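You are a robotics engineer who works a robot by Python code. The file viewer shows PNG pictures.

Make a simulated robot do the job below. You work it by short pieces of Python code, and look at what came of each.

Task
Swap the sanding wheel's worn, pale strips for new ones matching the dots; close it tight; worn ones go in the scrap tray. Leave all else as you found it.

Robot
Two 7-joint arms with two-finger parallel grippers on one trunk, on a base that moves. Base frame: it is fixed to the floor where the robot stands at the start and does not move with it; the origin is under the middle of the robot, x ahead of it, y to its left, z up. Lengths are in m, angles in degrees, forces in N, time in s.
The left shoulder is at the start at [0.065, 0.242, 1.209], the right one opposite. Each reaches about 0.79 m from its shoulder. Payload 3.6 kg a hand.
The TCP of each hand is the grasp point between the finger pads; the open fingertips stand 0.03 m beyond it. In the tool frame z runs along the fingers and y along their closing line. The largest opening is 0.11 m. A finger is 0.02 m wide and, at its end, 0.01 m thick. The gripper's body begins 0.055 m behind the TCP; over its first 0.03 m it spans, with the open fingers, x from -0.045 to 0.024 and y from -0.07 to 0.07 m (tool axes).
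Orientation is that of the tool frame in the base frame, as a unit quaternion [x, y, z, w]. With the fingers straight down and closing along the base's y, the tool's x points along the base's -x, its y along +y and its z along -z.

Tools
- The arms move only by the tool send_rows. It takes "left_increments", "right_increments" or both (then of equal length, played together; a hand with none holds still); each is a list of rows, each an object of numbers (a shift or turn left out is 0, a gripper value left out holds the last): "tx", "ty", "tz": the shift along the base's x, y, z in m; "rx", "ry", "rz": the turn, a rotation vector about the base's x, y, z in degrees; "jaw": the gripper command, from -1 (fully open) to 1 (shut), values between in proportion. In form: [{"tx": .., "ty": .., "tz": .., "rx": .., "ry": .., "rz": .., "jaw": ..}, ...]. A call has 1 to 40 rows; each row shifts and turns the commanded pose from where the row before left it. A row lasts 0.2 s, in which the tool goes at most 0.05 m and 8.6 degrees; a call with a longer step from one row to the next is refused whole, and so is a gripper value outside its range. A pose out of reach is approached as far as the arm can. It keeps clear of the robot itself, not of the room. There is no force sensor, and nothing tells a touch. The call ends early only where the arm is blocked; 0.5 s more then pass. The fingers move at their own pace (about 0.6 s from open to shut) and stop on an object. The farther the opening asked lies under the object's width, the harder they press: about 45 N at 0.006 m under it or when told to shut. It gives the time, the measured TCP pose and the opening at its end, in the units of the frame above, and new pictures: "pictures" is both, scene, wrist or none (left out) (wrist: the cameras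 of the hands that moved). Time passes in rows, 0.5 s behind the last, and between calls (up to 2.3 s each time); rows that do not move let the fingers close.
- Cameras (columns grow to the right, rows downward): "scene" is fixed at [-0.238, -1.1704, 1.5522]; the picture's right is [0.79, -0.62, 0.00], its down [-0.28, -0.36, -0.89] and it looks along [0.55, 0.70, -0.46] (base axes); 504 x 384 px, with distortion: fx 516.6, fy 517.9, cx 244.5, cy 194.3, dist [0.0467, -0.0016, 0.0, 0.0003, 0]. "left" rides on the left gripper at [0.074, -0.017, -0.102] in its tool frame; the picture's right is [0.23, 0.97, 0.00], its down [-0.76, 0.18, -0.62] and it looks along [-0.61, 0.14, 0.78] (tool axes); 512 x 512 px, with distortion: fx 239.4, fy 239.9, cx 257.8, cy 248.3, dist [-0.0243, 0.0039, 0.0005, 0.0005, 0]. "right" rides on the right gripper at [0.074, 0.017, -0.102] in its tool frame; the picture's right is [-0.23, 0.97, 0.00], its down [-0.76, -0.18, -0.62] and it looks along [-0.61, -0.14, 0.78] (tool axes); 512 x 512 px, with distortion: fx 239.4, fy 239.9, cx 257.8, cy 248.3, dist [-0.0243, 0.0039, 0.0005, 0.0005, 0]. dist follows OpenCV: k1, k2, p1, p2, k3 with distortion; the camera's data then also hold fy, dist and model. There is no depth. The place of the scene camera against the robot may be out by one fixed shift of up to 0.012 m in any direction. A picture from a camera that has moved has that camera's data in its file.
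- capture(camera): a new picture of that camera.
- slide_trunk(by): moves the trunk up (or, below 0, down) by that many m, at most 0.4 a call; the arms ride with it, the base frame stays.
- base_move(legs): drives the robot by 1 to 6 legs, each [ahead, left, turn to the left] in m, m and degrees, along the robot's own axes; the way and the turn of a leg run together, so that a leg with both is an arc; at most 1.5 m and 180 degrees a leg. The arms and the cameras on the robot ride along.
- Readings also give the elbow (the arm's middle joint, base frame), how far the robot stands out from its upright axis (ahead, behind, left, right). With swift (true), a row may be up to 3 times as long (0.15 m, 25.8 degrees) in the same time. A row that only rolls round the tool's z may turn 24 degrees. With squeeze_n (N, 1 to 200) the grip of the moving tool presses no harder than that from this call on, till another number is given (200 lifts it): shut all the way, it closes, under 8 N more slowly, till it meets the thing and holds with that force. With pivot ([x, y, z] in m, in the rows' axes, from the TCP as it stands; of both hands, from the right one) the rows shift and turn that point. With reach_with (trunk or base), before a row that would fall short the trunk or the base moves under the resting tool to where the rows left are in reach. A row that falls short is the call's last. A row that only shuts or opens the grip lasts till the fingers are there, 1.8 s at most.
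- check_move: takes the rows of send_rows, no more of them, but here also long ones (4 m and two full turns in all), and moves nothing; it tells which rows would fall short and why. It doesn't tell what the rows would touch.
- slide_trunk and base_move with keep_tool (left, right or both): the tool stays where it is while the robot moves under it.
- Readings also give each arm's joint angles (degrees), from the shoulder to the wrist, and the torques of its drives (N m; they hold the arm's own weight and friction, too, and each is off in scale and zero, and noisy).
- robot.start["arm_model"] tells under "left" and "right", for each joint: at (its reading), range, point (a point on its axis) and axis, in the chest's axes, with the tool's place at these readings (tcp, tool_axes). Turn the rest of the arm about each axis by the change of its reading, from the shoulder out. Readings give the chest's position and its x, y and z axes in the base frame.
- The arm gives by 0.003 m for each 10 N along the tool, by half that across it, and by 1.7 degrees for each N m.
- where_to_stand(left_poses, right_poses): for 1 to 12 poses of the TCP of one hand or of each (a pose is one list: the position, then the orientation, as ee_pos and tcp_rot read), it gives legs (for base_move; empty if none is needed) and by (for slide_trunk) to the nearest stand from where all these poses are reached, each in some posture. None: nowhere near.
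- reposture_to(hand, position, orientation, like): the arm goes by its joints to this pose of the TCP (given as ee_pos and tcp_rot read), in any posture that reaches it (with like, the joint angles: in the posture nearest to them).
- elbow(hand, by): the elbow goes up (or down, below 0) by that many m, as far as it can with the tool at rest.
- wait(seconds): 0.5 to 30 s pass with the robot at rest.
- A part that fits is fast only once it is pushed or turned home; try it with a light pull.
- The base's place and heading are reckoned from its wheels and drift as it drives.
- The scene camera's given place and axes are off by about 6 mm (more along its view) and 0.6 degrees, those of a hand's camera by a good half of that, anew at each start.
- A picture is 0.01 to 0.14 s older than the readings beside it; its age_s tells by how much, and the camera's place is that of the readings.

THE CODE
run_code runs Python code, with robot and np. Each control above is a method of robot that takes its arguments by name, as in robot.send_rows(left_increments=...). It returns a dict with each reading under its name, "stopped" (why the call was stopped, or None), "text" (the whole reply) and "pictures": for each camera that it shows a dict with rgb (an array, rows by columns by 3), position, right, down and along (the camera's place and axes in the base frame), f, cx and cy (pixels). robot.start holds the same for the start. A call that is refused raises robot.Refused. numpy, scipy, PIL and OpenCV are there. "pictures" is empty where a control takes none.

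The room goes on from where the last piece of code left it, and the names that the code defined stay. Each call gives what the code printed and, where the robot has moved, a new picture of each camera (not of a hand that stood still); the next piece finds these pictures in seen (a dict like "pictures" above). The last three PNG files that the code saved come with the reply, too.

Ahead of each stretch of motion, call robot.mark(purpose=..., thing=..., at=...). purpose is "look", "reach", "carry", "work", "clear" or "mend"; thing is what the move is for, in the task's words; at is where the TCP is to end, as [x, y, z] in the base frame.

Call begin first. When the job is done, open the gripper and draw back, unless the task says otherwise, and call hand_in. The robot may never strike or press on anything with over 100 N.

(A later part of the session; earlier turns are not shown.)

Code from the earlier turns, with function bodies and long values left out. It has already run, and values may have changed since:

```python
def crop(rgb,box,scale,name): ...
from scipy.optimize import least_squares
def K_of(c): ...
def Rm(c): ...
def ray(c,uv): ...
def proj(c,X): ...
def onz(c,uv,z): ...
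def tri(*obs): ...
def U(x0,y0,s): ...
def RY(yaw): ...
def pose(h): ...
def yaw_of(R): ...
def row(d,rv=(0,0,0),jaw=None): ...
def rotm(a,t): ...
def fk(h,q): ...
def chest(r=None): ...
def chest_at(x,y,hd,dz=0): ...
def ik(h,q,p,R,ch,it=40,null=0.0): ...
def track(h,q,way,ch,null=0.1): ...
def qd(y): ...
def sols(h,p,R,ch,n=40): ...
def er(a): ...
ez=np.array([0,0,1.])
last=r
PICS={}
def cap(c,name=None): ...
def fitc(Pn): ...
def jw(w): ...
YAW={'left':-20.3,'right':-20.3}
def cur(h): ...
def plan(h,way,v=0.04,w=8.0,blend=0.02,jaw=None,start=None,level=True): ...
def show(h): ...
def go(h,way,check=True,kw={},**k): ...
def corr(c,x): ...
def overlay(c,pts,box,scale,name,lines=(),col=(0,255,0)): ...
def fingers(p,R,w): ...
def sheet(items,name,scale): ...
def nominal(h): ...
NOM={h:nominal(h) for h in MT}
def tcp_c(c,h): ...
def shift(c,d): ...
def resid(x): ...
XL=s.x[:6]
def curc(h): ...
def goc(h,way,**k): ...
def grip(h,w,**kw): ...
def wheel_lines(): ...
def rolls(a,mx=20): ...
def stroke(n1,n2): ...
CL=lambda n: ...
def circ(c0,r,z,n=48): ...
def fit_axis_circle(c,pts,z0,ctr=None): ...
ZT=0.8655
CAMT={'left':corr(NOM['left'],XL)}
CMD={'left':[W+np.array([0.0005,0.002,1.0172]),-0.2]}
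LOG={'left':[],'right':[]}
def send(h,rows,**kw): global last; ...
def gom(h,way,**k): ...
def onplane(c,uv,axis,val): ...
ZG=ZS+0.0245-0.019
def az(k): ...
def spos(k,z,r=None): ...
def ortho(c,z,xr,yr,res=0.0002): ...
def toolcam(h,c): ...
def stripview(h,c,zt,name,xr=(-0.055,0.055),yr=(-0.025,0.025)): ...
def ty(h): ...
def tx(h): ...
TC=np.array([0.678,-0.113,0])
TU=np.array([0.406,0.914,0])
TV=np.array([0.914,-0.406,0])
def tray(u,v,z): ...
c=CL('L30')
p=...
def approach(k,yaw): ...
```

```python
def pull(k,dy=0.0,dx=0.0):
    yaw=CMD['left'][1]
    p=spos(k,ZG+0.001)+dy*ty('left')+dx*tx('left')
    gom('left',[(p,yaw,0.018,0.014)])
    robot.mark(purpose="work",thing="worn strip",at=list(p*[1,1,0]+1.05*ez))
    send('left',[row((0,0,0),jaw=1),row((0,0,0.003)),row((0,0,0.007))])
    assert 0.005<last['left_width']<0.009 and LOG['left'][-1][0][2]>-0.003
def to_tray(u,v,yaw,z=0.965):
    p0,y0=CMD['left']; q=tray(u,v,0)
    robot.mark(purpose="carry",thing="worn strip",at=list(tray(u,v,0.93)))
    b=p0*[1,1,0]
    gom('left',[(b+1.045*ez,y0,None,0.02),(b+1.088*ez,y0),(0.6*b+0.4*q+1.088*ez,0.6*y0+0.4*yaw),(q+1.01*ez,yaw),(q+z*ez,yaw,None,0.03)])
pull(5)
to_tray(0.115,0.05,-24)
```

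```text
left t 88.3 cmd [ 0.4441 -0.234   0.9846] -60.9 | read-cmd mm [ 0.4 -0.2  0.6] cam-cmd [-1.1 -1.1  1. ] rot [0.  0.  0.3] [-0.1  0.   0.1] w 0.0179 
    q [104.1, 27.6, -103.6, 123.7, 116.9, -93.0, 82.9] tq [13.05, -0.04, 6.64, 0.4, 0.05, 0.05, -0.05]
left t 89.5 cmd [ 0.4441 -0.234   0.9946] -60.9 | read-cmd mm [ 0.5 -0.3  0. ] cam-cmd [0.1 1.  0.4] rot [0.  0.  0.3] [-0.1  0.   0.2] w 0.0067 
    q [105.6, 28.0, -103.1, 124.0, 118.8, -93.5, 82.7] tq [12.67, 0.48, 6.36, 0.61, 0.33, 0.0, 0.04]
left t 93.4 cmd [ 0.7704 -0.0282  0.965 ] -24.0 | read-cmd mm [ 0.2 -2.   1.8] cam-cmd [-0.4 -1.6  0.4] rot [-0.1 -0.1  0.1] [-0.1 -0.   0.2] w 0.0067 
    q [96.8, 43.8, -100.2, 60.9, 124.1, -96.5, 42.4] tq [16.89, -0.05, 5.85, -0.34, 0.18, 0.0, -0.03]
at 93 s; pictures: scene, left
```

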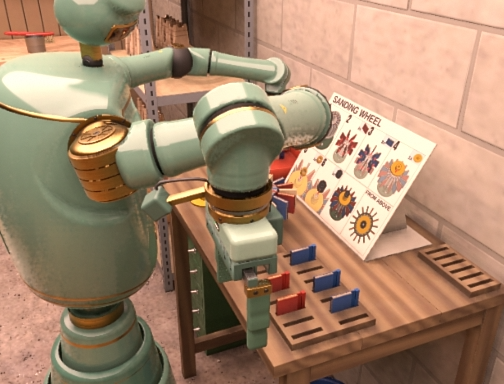

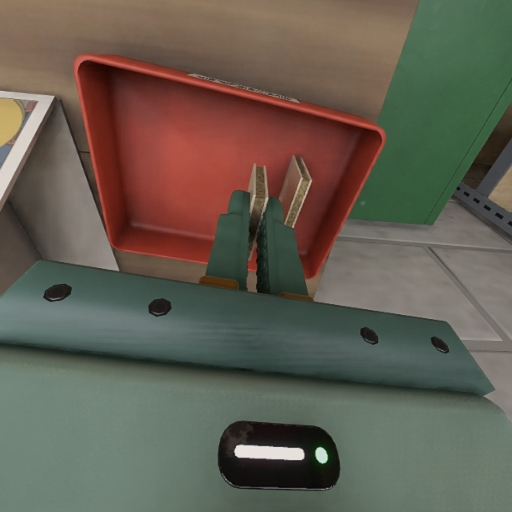

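```python
c=corr(PICS['lastleft'],XL); X=onz(c,(55,96),ZT+0.002); print('manual corner',X,(X-TC)@TU,(X-TC)@TV)
def drop(u,v,yaw,z=0.926):
    gom('left',[(tray(u,v,z),yaw,None,0.02)])
    robot.mark(purpose="clear",thing="worn strip",at=list(tray(u,v,0.985)))
    grip('left',0.016)
def approach(k,yaw):
    robot.mark(purpose="reach",thing="worn strip",at=list(spos(k,ZG)))
    p0,y0=CMD['left']
    mid=spos(k,1.075)*0.75+0.25*(p0*[1,1,0]+1.075*ez)
    gom('left',[(p0*[1,1,0]+0.985*ez,y0),(mid,yaw*0.85+y0*0.15,0.019),(spos(k,1.055),yaw),(spos(k,1.018),yaw,None,0.025)])
    c=PICS['lastleft']; PICS['pre%d'%k]=c
    stripview('left',c,0.039,'a.png')
def pull(k,dy=0.0,dx=0.0):
    yaw=CMD['left'][1]
    p=spos(k,ZG+0.001)+dy*ty('left')+dx*tx('left')
    gom('left',[(p,yaw,None,0.014)])
    robot.mark(purpose="work",thing="worn strip",at=list(p*[1,1,0]+1.05*ez))
    send('left',[row((0,0,0),jaw=1),row((0,0,0.003)),row((0,0,0.007))])
    assert 0.005<last['left_width']<0.009 and LOG['left'][-1][0][2]>-0.003
drop(0.119,0.05,-24)
approach(4,az(4)-180)
```

```text
manual corner [ 0.6934 -0.1614  0.8675] -0.03798390537524492 0.03371275253739546
left t 94.3 cmd [ 0.772  -0.0245  0.926 ] -24.0 | read-cmd mm [ 1.5 -1.   1.3] cam-cmd [-1.   0.1  0.5] rot [-0.  -0.1  0.1] [-0.2 -0.1  0.2] w 0.0067 
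    q [92.1, 42.9, -99.4, 58.0, 120.9, -91.7, 38.7] tq [16.79, 0.9, 5.57, 0.24, 0.03, 0.14, 0.0]
left t 95.3 cmd [ 0.772  -0.0245  0.926 ] -24.0 | read-cmd mm [ 0.1 -0.6  1. ] cam-cmd [-0.8  1.5  1.5] rot [-0.  -0.1  0.1] [-0.1 -0.1  0.2] w 0.0156 
    q [92.1, 43.1, -99.4, 58.2, 120.9, -91.7, 38.8] tq [16.48, 0.32, 5.94, -0.42, 0.12, 0.06, -0.03]
left t 98.5 cmd [ 0.4724 -0.2249  1.018 ] -83.4 | read-cmd mm [ 0.2 -1.7 -1.1] cam-cmd [ 0.3 -0.2  0. ] rot [-0.2  0.2  0. ] [-0.   0.2 -0. ] w 0.0185 
    q [103.7, 31.9, -98.0, 120.7, 123.4, -100.0, 56.0] tq [13.2, 0.31, 6.86, 0.49, 0.07, 0.09, -0.06]
at 99 s; pictures: scene, left, a.png
```

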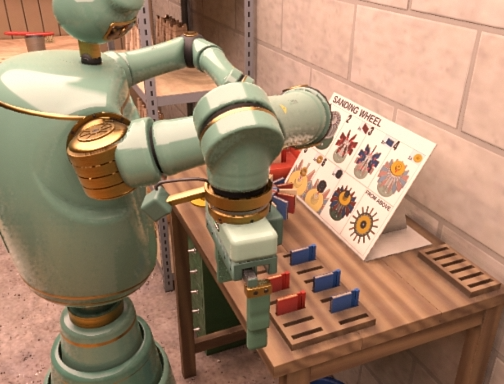

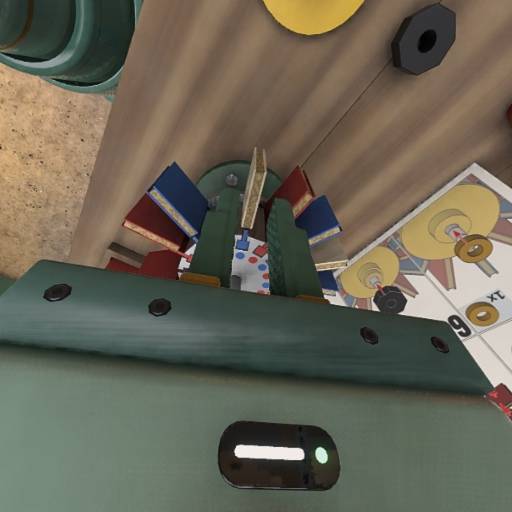

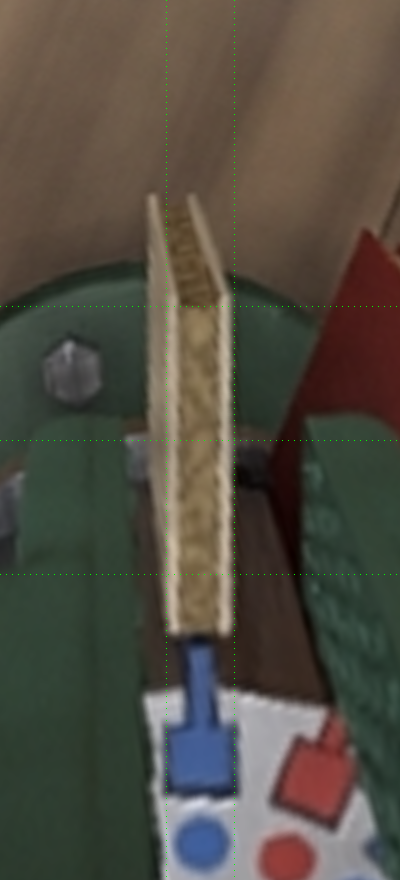

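```python
pull(4)
to_tray(0.062,0.08,-114)
```

```text
left t 99.9 cmd [ 0.4724 -0.2249  0.9846] -83.4 | read-cmd mm [ 1.8 -1.2  2.4] cam-cmd [-0.3 -0.1  0.9] rot [-0.2 -0.   0. ] [-0.2  0.1 -0.1] w 0.0185 
    q [99.4, 31.7, -99.5, 120.2, 117.5, -98.0, 55.4] tq [13.18, -0.62, 6.76, 0.24, 0.09, 0.08, -0.05]
left t 101.3 cmd [ 0.4724 -0.2249  0.9946] -83.4 | read-cmd mm [ 0.3 -1.4  0.1] cam-cmd [-0.1 -0.6  0.3] rot [-0.2 -0.   0. ] [-0.1  0.1  0. ] w 0.0067 
    q [100.8, 31.8, -99.2, 120.7, 119.1, -98.4, 55.9] tq [13.11, 0.18, 6.51, 0.67, 0.33, 0.14, -0.1]
left t 104.7 cmd [ 0.7763 -0.0888  0.965 ] -114.0 | read-cmd mm [ 0.1 -1.6  1.3] cam-cmd [-0.9 -0.   1.1] rot [-0.   0.3  0.2] [0.1 0.2 0.1] w 0.0067 
    q [87.0, 34.1, -79.7, 53.1, 115.0, -107.7, -40.8] tq [17.37, 1.48, 5.38, 1.75, 0.02, 0.14, -0.04]
at 105 s; pictures: scene, left
```

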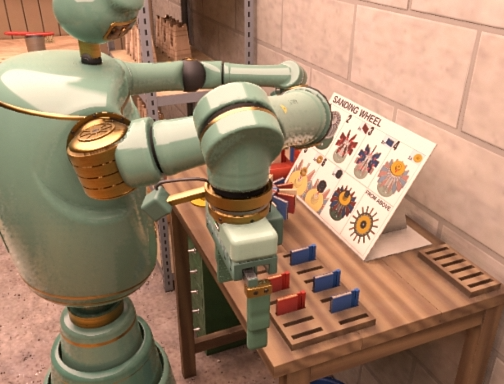

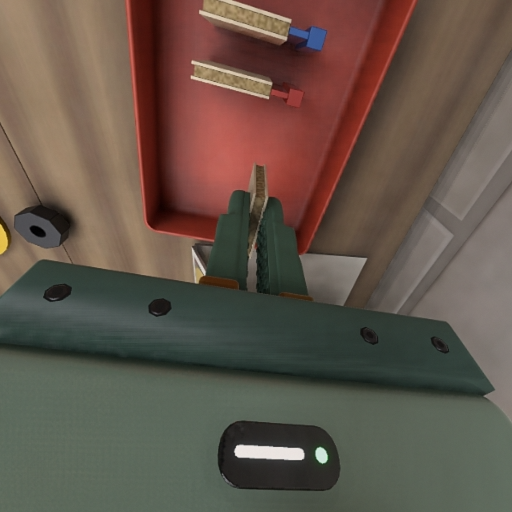

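```python
c=corr(PICS['lastleft'],XL)
for p in [(150,229),(303,252),(190,236)]:
    X=onz(c,p,0.9064)-TC; print(X@TU,X@TV)
drop(0.062,0.08,-114)
approach(11,az(11)-360)
```

```text
0.004378379446308971 0.00467599350355708
0.009936952810981644 0.13472635140758882
0.004724863034511214 0.037114423876508144
left t 105.6 cmd [ 0.7763 -0.0888  0.926 ] -114.0 | read-cmd mm [ 0.8 -1.1  0.4] cam-cmd [0.4 0.  0.5] rot [-0.   0.3  0.2] [-0.   0.3  0. ] w 0.0067 
    q [83.0, 32.4, -79.1, 49.8, 110.9, -102.4, -45.0] tq [18.09, 1.03, 5.17, 1.56, -0.02, 0.11, -0.03]
left t 106.1 cmd [ 0.7763 -0.0888  0.926 ] -114.0 | read-cmd mm [ 0.5 -1.  -0.1] cam-cmd [0.1 0.1 0.1] rot [-0.   0.3  0.2] [-0.   0.3  0. ] w 0.0159 
    q [82.9, 32.5, -79.1, 49.9, 110.8, -102.4, -44.9] tq [18.19, 1.73, 5.48, 1.66, 0.13, 0.03, -0.05]
left t 109.6 cmd [ 0.4603 -0.3735  1.018 ] -105.9 | read-cmd mm [ 0.2  0.3 -0.4] cam-cmd [-1.   0.3 -1.8] rot [0.2 0.3 0.1] [ 0.1  0.2 -0. ] w 0.0187 
    q [100.0, 4.7, -94.0, 92.1, 125.7, -104.1, 34.3] tq [14.49, 0.56, 7.37, 0.3, 0.05, 0.14, -0.01]
at 110 s; pictures: scene, left, a.png
```

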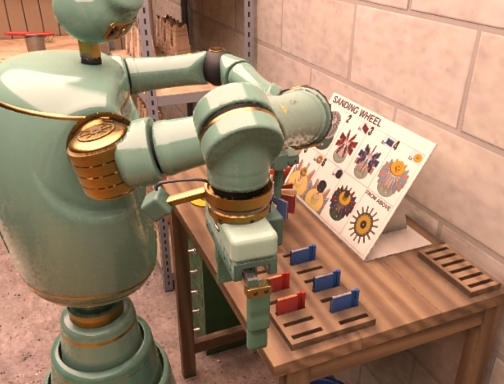

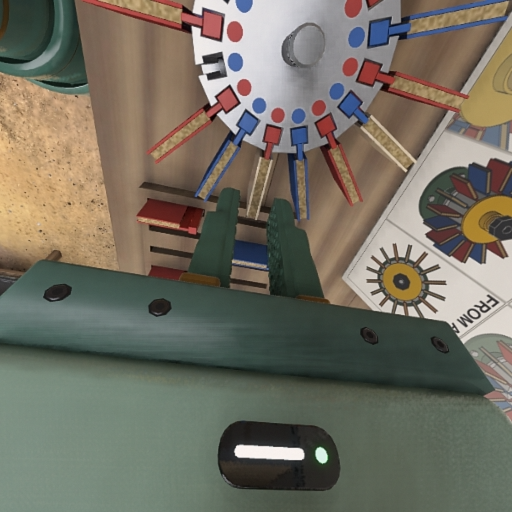

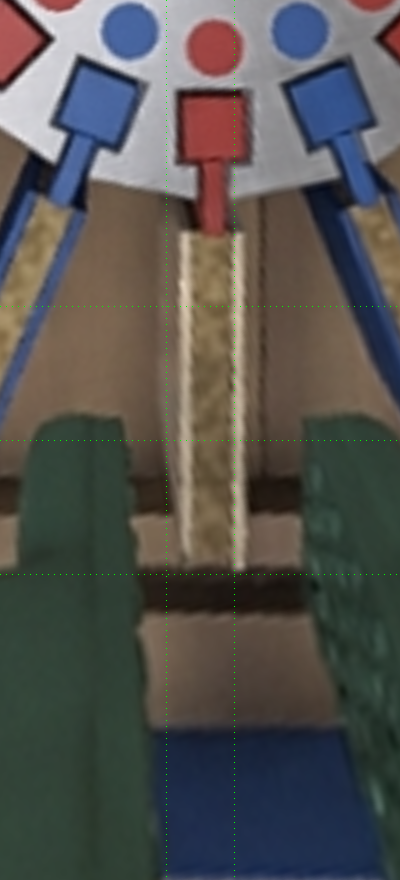

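```python
pull(11,dy=0.0015)
to_tray(0.040,0.03,-114)
```

```text
left t 110.9 cmd [ 0.4617 -0.3739  0.9846] -105.9 | read-cmd mm [-0.  -2.7  1.7] cam-cmd [-0.6 -2.   0.8] rot [0.2 0.3 0.1] [ 0.1  0.3 -0. ] w 0.0187 
    q [96.2, 4.3, -95.4, 91.1, 120.9, -101.9, 32.9] tq [14.29, 0.2, 6.82, 0.7, 0.07, 0.16, 0.06]
left t 112.0 cmd [ 0.4617 -0.3739  0.9946] -105.9 | read-cmd mm [-2.6 -1.4 -0.3] cam-cmd [-2.1 -0.9 -0.1] rot [0.1 0.2 0.1] [ 0.   0.2 -0.1] w 0.0065 
    q [97.3, 4.4, -95.1, 91.4, 122.2, -102.5, 33.3] tq [14.6, -0.21, 6.68, 0.15, 0.19, -0.05, -0.06]
left t 115.9 cmd [ 0.7217 -0.0886  0.965 ] -114.0 | read-cmd mm [0.3 0.9 2.3] cam-cmd [-0.5  2.1  3.5] rot [-0.2  0.4  0.3] [-0.2  0.4  0.2] w 0.0065 
    q [86.0, 44.2, -80.4, 76.4, 117.2, -109.0, -26.8] tq [16.7, 1.52, 6.76, 1.59, 0.13, -0.02, 0.02]
at 116 s; pictures: scene, left
```

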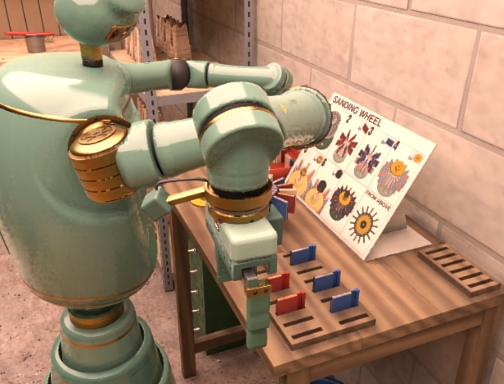

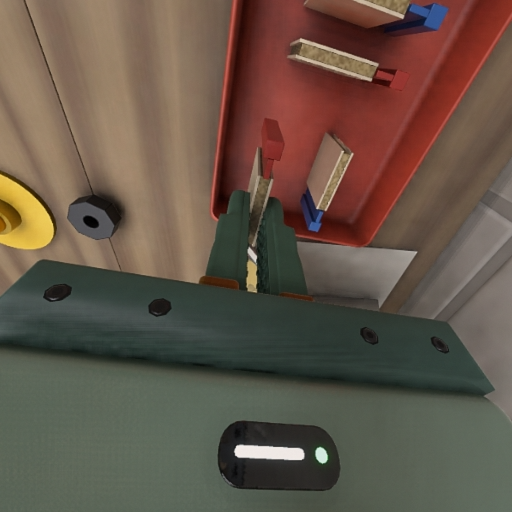

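```python
drop(0.040,0.028,-114,0.925)
approach(14,az(14)-360)
```

```text
left t 117.1 cmd [ 0.7198 -0.0878  0.925 ] -114.0 | read-cmd mm [ 2.1 -0.6  1.4] cam-cmd [0.3 1.5 1.6] rot [-0.2  0.4  0.2] [-0.2  0.4  0.3] w 0.0065 
    q [81.2, 43.1, -79.9, 74.3, 111.8, -103.6, -30.4] tq [16.25, 2.17, 6.79, 2.25, 0.17, 0.05, 0.03]
left t 117.8 cmd [ 0.7198 -0.0878  0.925 ] -114.0 | read-cmd mm [ 1.7 -0.7  1.3] cam-cmd [0.8 0.5 1.7] rot [0.1 0.1 0.2] [0.2 0.  0.2] w 0.0157 
    q [81.2, 43.1, -80.1, 74.6, 111.5, -103.8, -29.9] tq [16.18, 1.25, 6.6, 1.6, 0.16, -0.01, -0.05]
left t 121.2 cmd [ 0.5407 -0.3476  1.018 ] -38.4 | read-cmd mm [ 0.8 -1.8  1.2] cam-cmd [-2.  -0.6  1.1] rot [-0.2  0.1  0.2] [-0.1  0.   0.3] w 0.0187 
    q [106.2, 10.2, -101.6, 84.8, 129.2, -96.9, 84.5] tq [15.96, 1.17, 7.16, -0.18, 0.05, 0.12, -0.05]
at 121 s; pictures: scene, left, a.png
```

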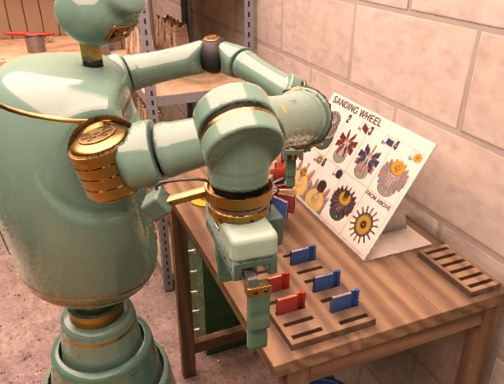

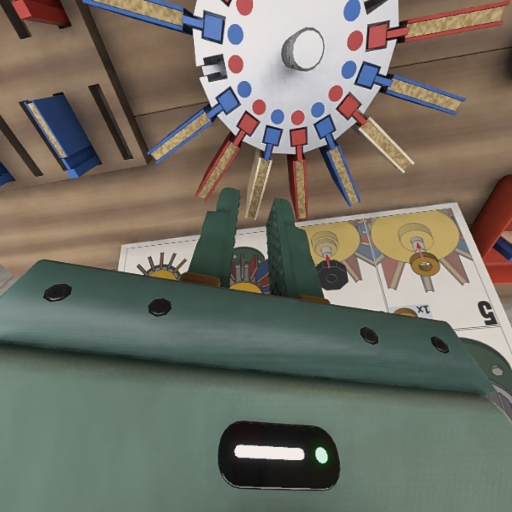

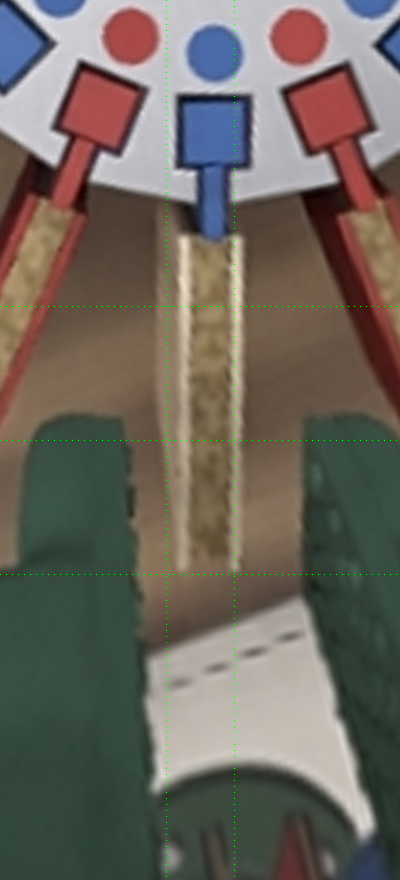

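```python
pull(14,dy=0.001)
to_tray(0.095,0.056,-24,0.975)
def trayview(name='a.png'):
    c=corr(PICS['lastleft'],XL); p,y=CMD['left']; R=RY(y); b=p*[1,1,0]+0.912*ez
    L=[[b+R.apply([x,yy,0]) for x,yy in [(-.01,-.017),(.01,-.017),(.01,.017),(-.01,.017),(-.01,-.017)]]]
    overlay(c,[],(100,20,420,300),3.5,name,L)
trayview()
```

```text
left t 122.2 cmd [ 0.5413 -0.3468  0.9846] -38.4 | read-cmd mm [-0.9 -2.3 -0.1] cam-cmd [-0.7 -0.7  0.2] rot [-0.3 -0.   0.1] [-0.1  0.   0.1] w 0.0187 
    q [102.5, 10.1, -102.7, 84.6, 124.5, -94.0, 83.7] tq [16.36, 1.04, 7.01, -0.09, 0.05, 0.13, 0.0]
left t 123.5 cmd [ 0.5413 -0.3468  0.9946] -38.4 | read-cmd mm [ 0.5 -1.7 -0.1] cam-cmd [ 0.7 -0.5 -1.4] rot [-0.2  0.1  0.1] [-0.1  0.2  0.2] w 0.0068 
    q [103.5, 10.2, -102.4, 84.5, 125.9, -94.9, 83.7] tq [16.75, 0.09, 7.12, -1.12, -0.07, 0.07, -0.05]
left t 127.2 cmd [ 0.7678 -0.0489  0.975 ] -24.0 | read-cmd mm [-1.1 -1.9 -0.9] cam-cmd [-2.3 -0.8 -0.3] rot [ 0.1 -0.1 -0.1] [ 0.2 -0.2 -0.2] w 0.0068 
    q [96.6, 42.6, -97.4, 62.7, 123.4, -99.3, 46.5] tq [16.98, 0.39, 6.12, 0.22, 0.17, 0.03, 0.02]
at 127 s; pictures: scene, left, a.png
```

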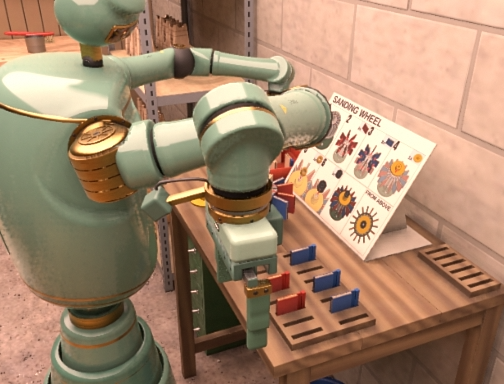

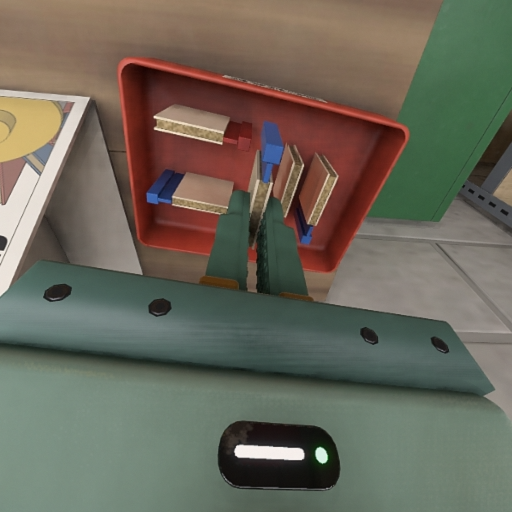

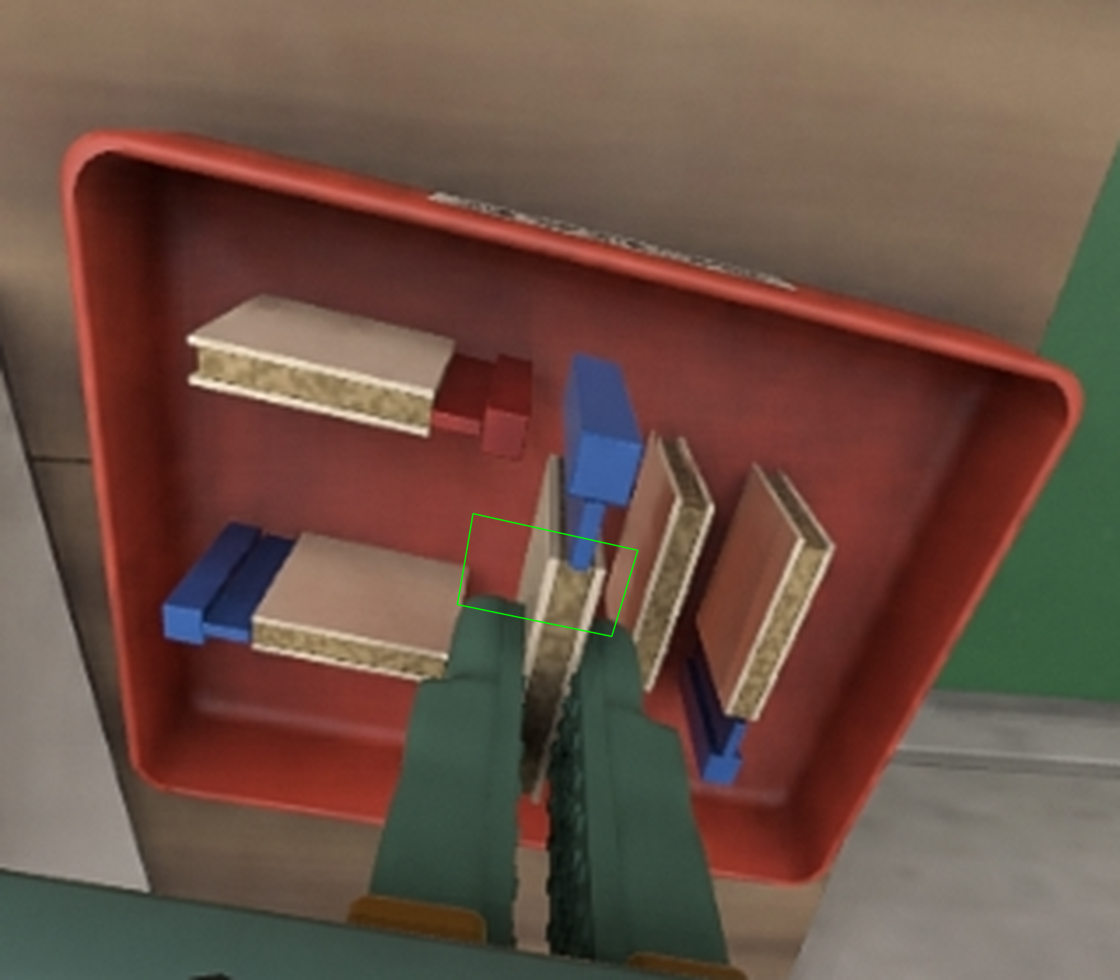

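```python
drop(0.0965,0.056,-24,0.926)
approach(1,az(1)-180)
```

```text
left t 128.5 cmd [ 0.7684 -0.0475  0.926 ] -24.0 | read-cmd mm [0.5 0.  0.4] cam-cmd [-0.1 -0.2  0.9] rot [ 0.1 -0.1 -0. ] [ 0.1 -0.2 -0.2] w 0.0068 
    q [90.9, 41.0, -96.6, 58.9, 119.1, -93.4, 42.2] tq [16.6, 0.32, 6.13, -0.2, 0.23, 0.01, -0.11]
left t 129.0 cmd [ 0.7684 -0.0475  0.926 ] -24.0 | read-cmd mm [0.7 0.  0.2] cam-cmd [ 0.1  0.8 -0.7] rot [-0.1  0.   0.2] [-0.2  0.1  0.1] w 0.0156 
    q [90.8, 40.9, -96.4, 58.4, 119.5, -93.5, 42.1] tq [17.03, 1.32, 6.09, 0.47, 0.03, 0.0, -0.02]
left t 133.5 cmd [ 0.5475 -0.2634  1.018 ] -150.9 | read-cmd mm [-1.4 -2.6  0. ] cam-cmd [-2.5 -1.3  1.3] rot [0.1 0.3 0.1] [ 0.2  0.2 -0.1] w 0.0186 
    q [92.2, 26.0, -84.0, 100.6, 125.3, -116.3, -17.5] tq [15.07, -0.64, 7.18, 0.58, 0.0, 0.07, -0.04]
at 133 s; pictures: scene, left, a.png
```

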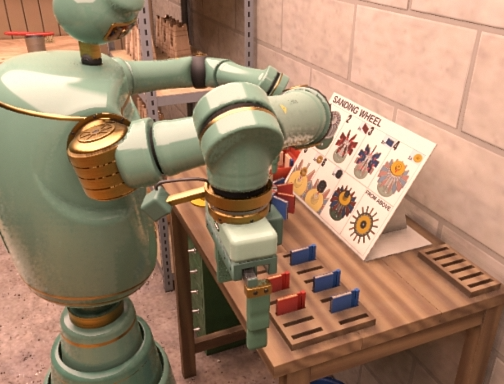

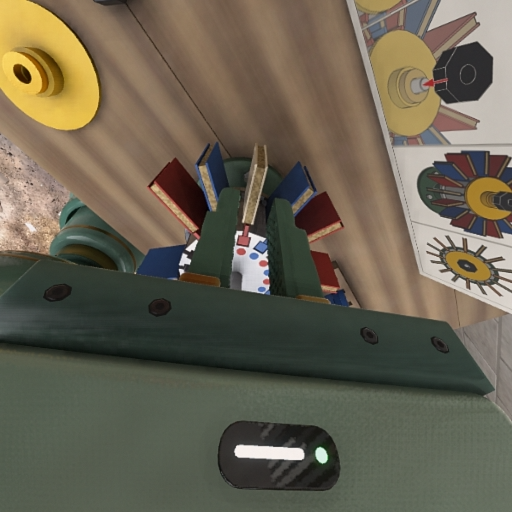

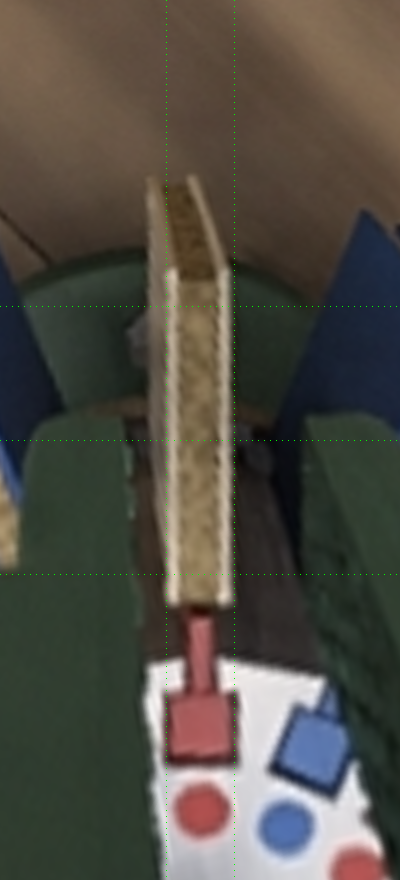

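```python
pull(1,dx=0.004)
to_tray(0.063,0.054,-114,0.975)
trayview()
```

```text
left t 134.5 cmd [ 0.551  -0.2615  0.9846] -150.9 | read-cmd mm [ 3.  -1.7 -0.7] cam-cmd [-0.  -1.2  0.7] rot [0.1 0.3 0.1] [ 0.2  0.2 -0. ] w 0.0186 
    q [87.4, 26.3, -84.0, 99.3, 119.5, -114.0, -20.6] tq [15.98, -0.4, 7.28, 2.07, 0.08, 0.09, -0.02]
left t 135.8 cmd [ 0.551  -0.2615  0.9946] -150.9 | read-cmd mm [ 0.2 -0.9 -0.6] cam-cmd [-0.6  0.2  0.1] rot [0.1 0.3 0.1] [ 0.3  0.3 -0.1] w 0.0068 
    q [88.9, 26.5, -84.1, 99.8, 121.2, -114.6, -19.9] tq [14.74, -0.31, 7.18, 1.04, 0.17, 0.07, -0.07]
left t 139.0 cmd [ 0.7529 -0.0773  0.975 ] -114.0 | read-cmd mm [-0.  -2.6  0.2] cam-cmd [-1.2 -1.4  0.6] rot [0.3 0.3 0.2] [0.4 0.4 0.1] w 0.0068 
    q [87.6, 40.3, -80.9, 64.9, 117.5, -109.5, -34.1] tq [16.47, 1.02, 6.71, 1.35, -0.03, 0.12, -0.06]
at 139 s; pictures: scene, left, a.png
```

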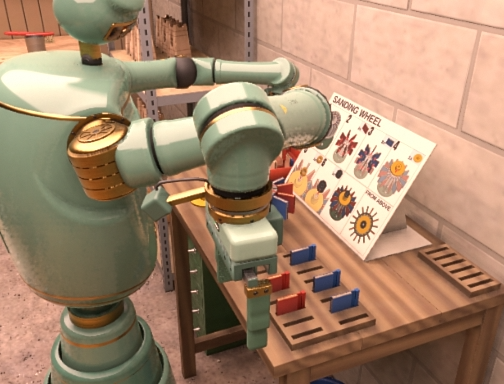

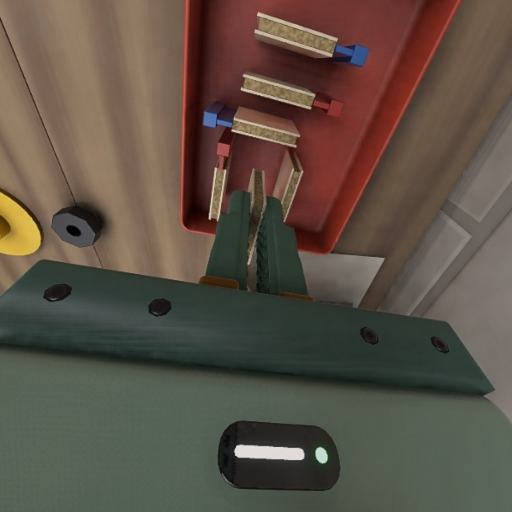

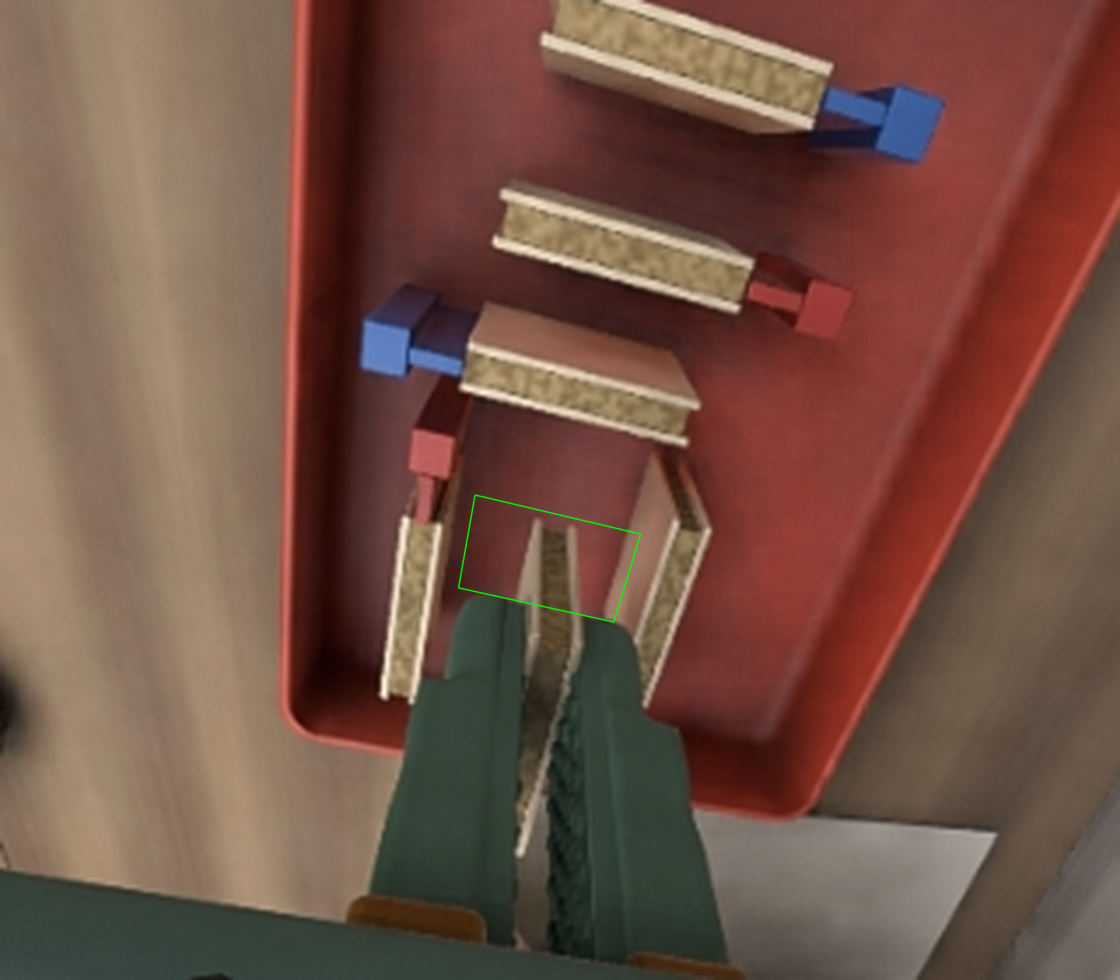

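```python
drop(0.063,0.054,-114,0.926)
robot.mark(purpose="clear",thing="scrap tray",at=[0.68,0.0,1.04])
gom('left',[(tray(0.063,0.054,0.985),-114),(np.array([0.68,0.0,1.04]),-70,0.046)])
PICS['tray']=PICS['lastleft']
ch=chest()
c=corr(PICS['L1'],XL); a=U(130,60,4)
print('rack red3 by left cam', [onz(c,a(*p),z) for p,z in [((148,88),0.920),((157,288),0.922)]], [tri((c,a(157,288)),(CL('L27'),(96,89)))])
for tgt,yaw in [((0.345,-0.43,1.0),165)]:
    for q,el in sorted(sols('right',tgt,RY(yaw).as_matrix(),ch,60),key=lambda a:(a[0][5]>0,a[0][2])): 
        if q[5]>0: print('  ',q.round(0),el.round(2))
print(last['right_joint angles'],last['right_ee_pos'])
```

```text
left t 140.3 cmd [ 0.7529 -0.0773  0.926 ] -114.0 | read-cmd mm [-1.8 -2.7 -0.4] cam-cmd [-3.  -1.5 -0.4] rot [0.  0.  0.2] [0.1 0.1 0.1] w 0.0068 
    q [81.9, 39.5, -80.1, 63.4, 111.3, -102.3, -38.2] tq [16.24, 2.19, 6.13, 1.88, -0.01, 0.17, 0.0]
left t 140.9 cmd [ 0.7529 -0.0773  0.926 ] -114.0 | read-cmd mm [-1.9 -1.7  0.9] cam-cmd [-2.7 -0.9  0.7] rot [0.  0.  0.2] [ 0.1 -0.   0.1] w 0.0156 
    q [81.9, 39.6, -80.1, 63.6, 111.4, -102.4, -38.1] tq [16.79, 1.65, 6.14, 1.68, 0.12, 0.03, -0.05]
left t 142.9 cmd [0.68 0.   1.04] -70.0 | read-cmd mm [-0.6 -2.6  0.5] cam-cmd [-0.2 -2.   1.1] rot [-0.2  0.1  0.1] [-0.3  0.2  0. ] w 0.0457 
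    q [97.2, 62.1, -86.5, 93.4, 128.3, -114.3, 19.5] tq [13.21, -0.58, 6.73, 0.49, 0.16, -0.01, -0.03]
rack red3 by left cam [array([ 0.3377, -0.4198,  0.92  ]), array([ 0.3907, -0.4356,  0.922 ])] [(array([ 0.3946, -0.4412,  0.9051]), [0.0011, 0.0011])]
   [ 106.   41. -103.  134. -120.   96.   59.] [ 0.23 -0.69  1.24]
   [  93.   42.  -90.  134. -129.  110.   52.] [ 0.23 -0.7   1.19]
   [  83.   41.  -80.  134. -138.  121.   45.] [ 0.23 -0.69  1.15]
   [  82.   41.  -78.  134. -140.  123.   44.] [ 0.23 -0.69  1.15]
   [  81.   41.  -78.  134. -140.  123.   43.] [ 0.23 -0.69  1.15]
   [  79.   41.  -76.  134. -142.  126.   41.] [ 0.23 -0.69  1.14]
   [  73.   39.  -69.  134. -151.  136.   34.] [ 0.22 -0.68  1.11]
   [  71.   38.  -66.  134. -154.  139.   31.] [ 0.22 -0.68  1.1 ]
   [  66.   36.  -61.  134. -164.  149.   22.] [ 0.22 -0.67  1.08]
   [  66.   36.  -61.  134. -164.  149.   22.] [ 0.22 -0.67  1.08]
   [  66.   36.  -61.  134. -164.  149.   22.] [ 0.22 -0.67  1.08]
   [ -53.  147.   54.  134. -103.   71.   67.] [ 0.24 -0.66  1.33]
[110.8, 16.7, 65.5, 110.6, 22.7, 130.7, 0.0] [0.047, -0.7895, 1.1794]
at 143 s; pictures: scene, left
```

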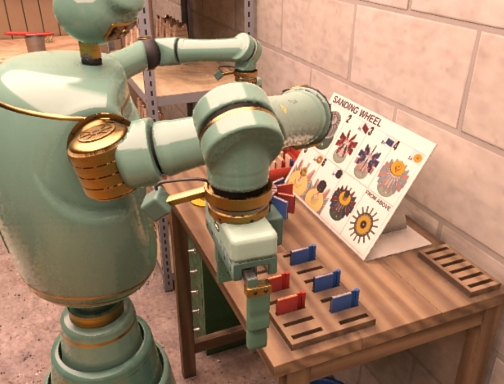

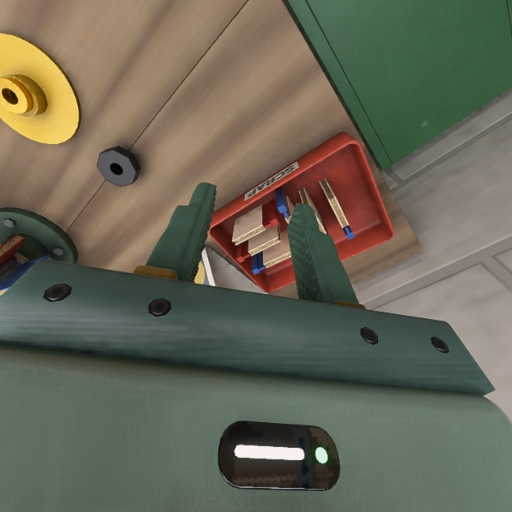

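```python
tgt=np.array([0.36,-0.58,1.12])
q,e=ik('right',[105,55,-95,120,-125,100,30],tgt,RY(165).as_matrix(),chest()); print(q.round(1),e,chest()[1]@fk('right',q)[2][3]+chest()[0])
robot.mark(purpose="reach",thing="new strip",at=list(tgt))
r=robot.reposture_to(hand='right',position=[float(v) for v in tgt],orientation=[float(v) for v in RY(165).as_quat()],like=[float(v) for v in q]); last=r
print(r['text']); YAW['right']=165
c=cap('right','R2'); print(tcp_c(c,'right')[0],yaw_of(tcp_c(c,'right')[1]))
```

```text
[ 118.6   62.1  -95.6  120.3 -114.9  118.9   13. ] 4.4527900441341086e-08 [ 0.1186 -0.7346  1.2699]
clock: 147.9
left_ee_pos: [0.6797, -0.0022, 1.0409]
left_tcp_rot: [0.574, 0.819, -0.003, 0.0]
left_width: 0.0457
left_joint angles: [97.6, 62.1, -86.5, 93.3, 128.7, -114.8, 19.6]
left_joint torques: [12.38, -0.31, 7.55, 0.34, 0.04, 0.09, 0.0]
left_elbow: [0.4777, 0.2043, 1.2117]
right_ee_pos: [0.3608, -0.5793, 1.1205]
right_tcp_rot: [0.991, -0.131, 0.0, -0.001]
right_width: 0.1099
right_joint angles: [117.6, 62.1, -94.1, 120.3, -115.5, 119.9, 12.7]
right_joint torques: [11.5, -3.31, 6.12, -1.16, 0.11, 0.05, -0.04]
right_elbow: [0.1209, -0.7365, 1.2677]
trunk travel left (down, up): [-0.325, 0.438]
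robot x, y, heading: [0.0835, -0.1839, -20.2]
stands out: [0.556, 0.307, 0.569, 0.57]
chest position: [0.1252, -0.1999, 1.2116]
chest axes: [[0.9301, -0.3447, -0.1267], [0.3475, 0.9377, -0.0001], [0.1189, -0.044, 0.9919]]
[ 0.3596 -0.5804  1.1184] 164.9840132187356
at 148 s; pictures: scene, right
```

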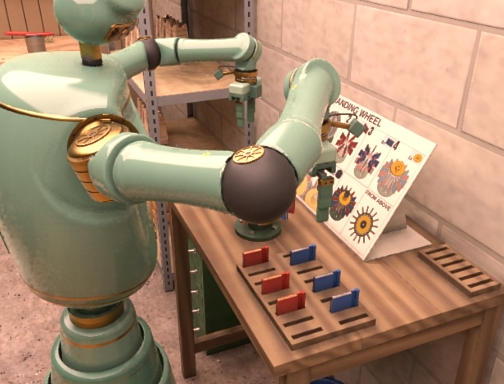

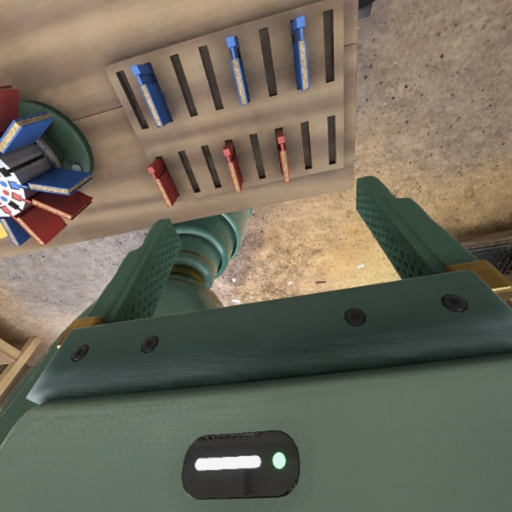

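```python
R2=PICS['R2']
sheet([(R2,(145,205,195,265)),(R2,(345,165,395,225))],'a.png',12)
crop(R2['rgb'],(100,0,350,215),5,'b.png')
sheet([(PICS['L27'],(0,0,170,200)),(PICS['L1'],(0,30,200,230))],'c.png',4)
```

```text
at 148 s; pictures: a.png, b.png, c.png
```

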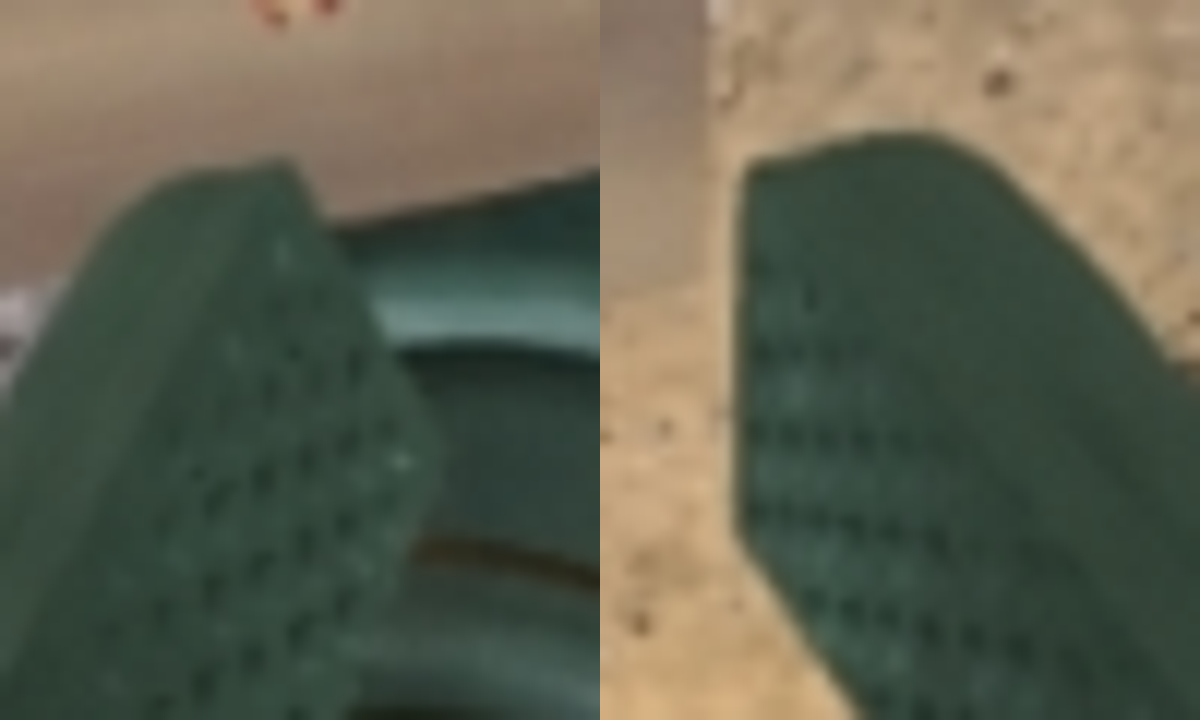

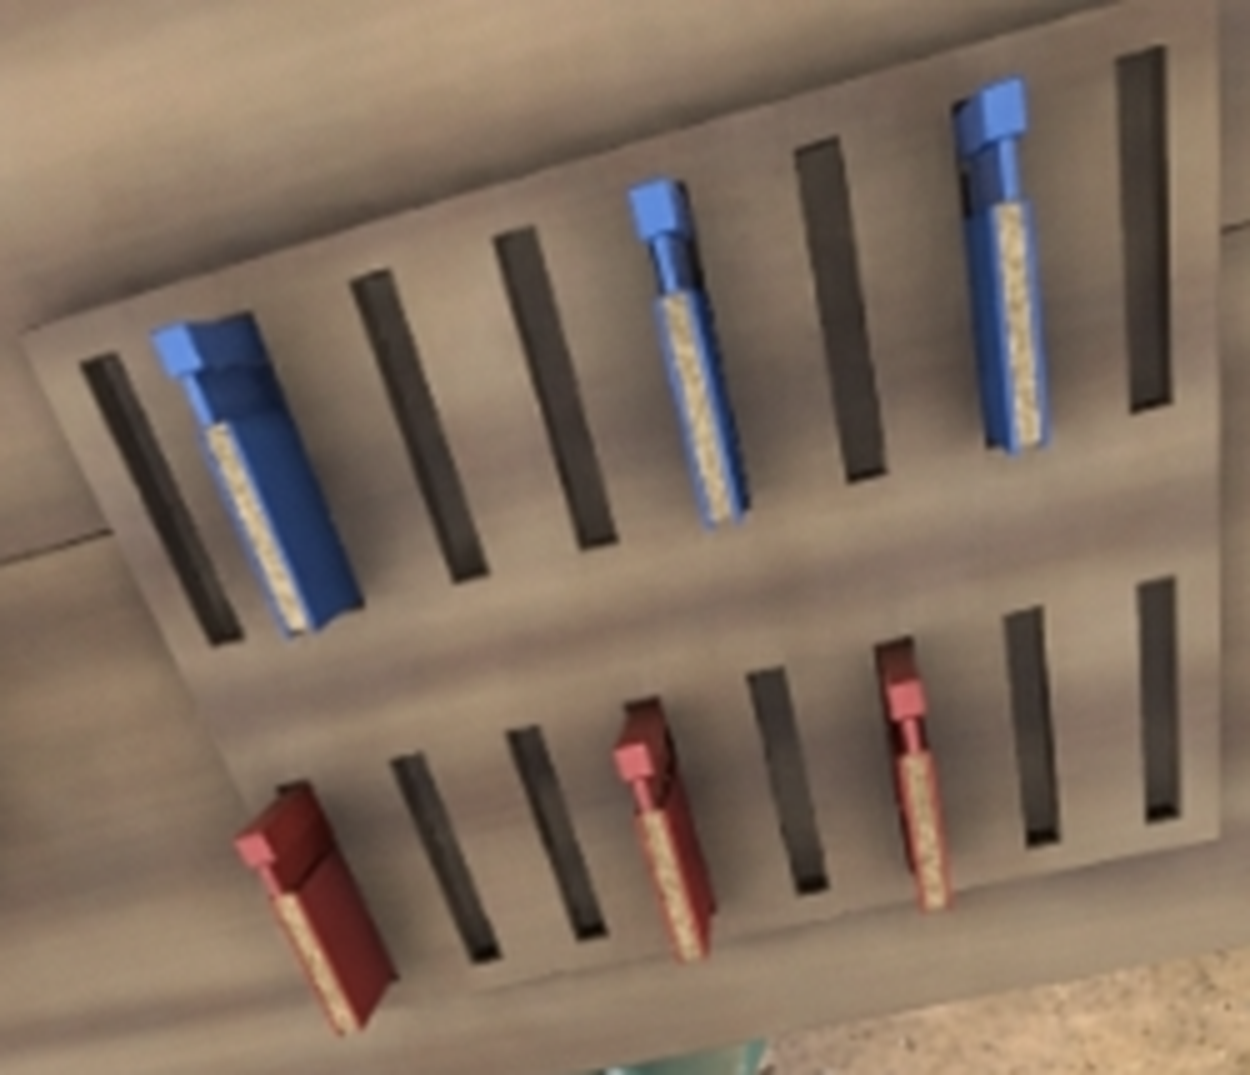

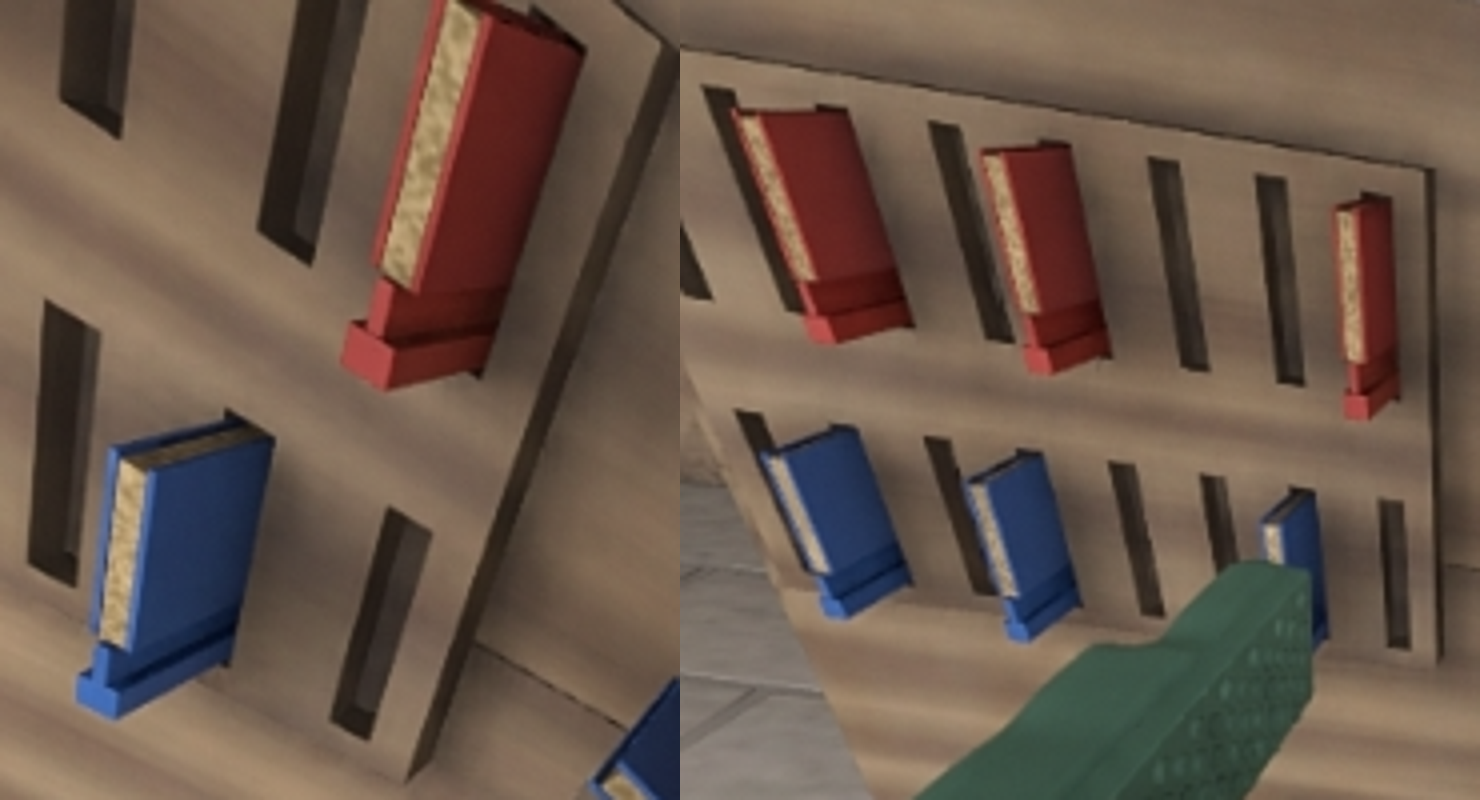

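```python
rb=U(100,0,5); l27=U(0,0,4); l1=U(0,30,4)
names=['b3','b2','b1','r3','r2','r1']
obsR={'R2':{('b3',0):(176,350),('b2',0):(654,209),('b1',0):(1000,108),('r3',0):(254,849),('r2',0):(633,761),('r1',0):(905,698),('b3',1):(298,634),('b2',1):(723,526),('b1',1):(1029,451),('r3',1):(348,1033),('r2',1):(693,961),('r1',1):(937,911)},
 'L27':{('r3',0):(366,356),('b3',0):(97,694),('b3',1):(133,459)},
 'L1':{('r1',0):(138,330),('r2',0):(356,361),('r3',0):(676,406),('b1',0):(153,606),('b2',0):(337,630),('r1',1):(63,113),('r2',1):(312,150),('r3',1):(666,208),('b1',1):(92,453),('b2',1):(298,480),('b3',1):(592,525)}}
conv={'R2':rb,'L27':l27,'L1':l1}
fR=[((1,-1,0.11),U(145,205,12)(290,155)),((-1,-1,0.11),U(145,205,12)(447,455)),((1,1,0.11),U(345,165,12)(145,165)),((-1,1,0.11),U(345,165,12)(135,533))]
def resid(x):
    out=[]; zb,zf,Ln=x[6:9]; st=x[9:27].reshape(6,3)
    for i,nme in enumerate(obsR):
        d=x[27+6*i:33+6*i]; c=shift(corr(PICS[nme],x[:6] if nme[0]=='R' else XL),d); out+=list(d[:3]/0.0008)+list(d[3:]/np.radians(0.12))
        for (s_,t),uv in obsR[nme].items():
            v=st[names.index(s_)]; X=np.r_[v[:2],zb] if t==0 else np.r_[v[:2],zf]-Ln*er(v[2])
            out+=list((proj(c,X)[0]-conv[nme](*uv))/0.5)
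    c=corr(NOM['right'],x[:6])
    for (sx,sy,w),uv in fR: out+=list((proj(c,[sx*0.0096,sy*(w/2+0.0007),0.0244])[0]-uv)/0.4)
    return np.r_[out,x[:3]/0.002,x[3:6]/np.radians(0.25)]
st0=np.array([[0.485,-0.5,-15],[0.46,-0.6,-15],[0.44,-0.66,-15],[0.395,-0.44,-15],[0.37,-0.536,-15],[0.355,-0.6,-15]])
x0=np.r_[np.zeros(6),0.92,0.918,0.0555,st0.ravel(),np.zeros(18)]
s=least_squares(resid,x0,x_scale=[.001]*9+[.001,.001,.1]*6+[.001]*18)
print(s.x[:9],np.degrees(s.x[3:6]),np.sqrt(np.mean(s.fun**2))); print(s.x[9:27].reshape(6,3)); print(s.x[27:].reshape(3,6)); print(s.fun[-14:])
XR=s.x[:6]; CAMT['right']=corr(NOM['right'],XR); RACK=dict(zip(names,s.x[9:27].reshape(6,3))); ZRB,ZRF=s.x[6:8]
CMD['right']=[tcp_c(shift(R2,s.x[27:33]),'right')[0],165.0]; print(CMD)
```

```text
[-0.0015  0.0016  0.0023  0.0007  0.0018  0.0031  0.9171  0.9149  0.0557] [0.0395 0.1045 0.1797] 0.4456588612370414
[[  0.4791  -0.4975 -16.2876]
 [  0.4507  -0.596  -16.5493]
 [  0.4322  -0.6608 -15.6011]
 [  0.3924  -0.4374 -16.2779]
 [  0.3643  -0.536  -16.3468]
 [  0.3459  -0.6012 -15.6062]]
[[-0.0001 -0.0001  0.0004 -0.0001  0.0002 -0.0007]
 [-0.0005  0.0002 -0.      0.0001  0.0003 -0.0002]
 [ 0.0005 -0.0001 -0.0004  0.0007 -0.0013  0.0012]]
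[ 0.1342  1.0503  0.061  -0.5318 -0.3625  0.191   0.0824 -0.7483 -0.7289  0.7775  1.1356  0.1579  0.4181  0.7189]
{'left': [array([0.68, 0.  , 1.04]), -70.0], 'right': [array([ 0.3596, -0.5804,  1.1189]), 165.0]}
at 148 s; pictures: none, as the robot has not moved
```

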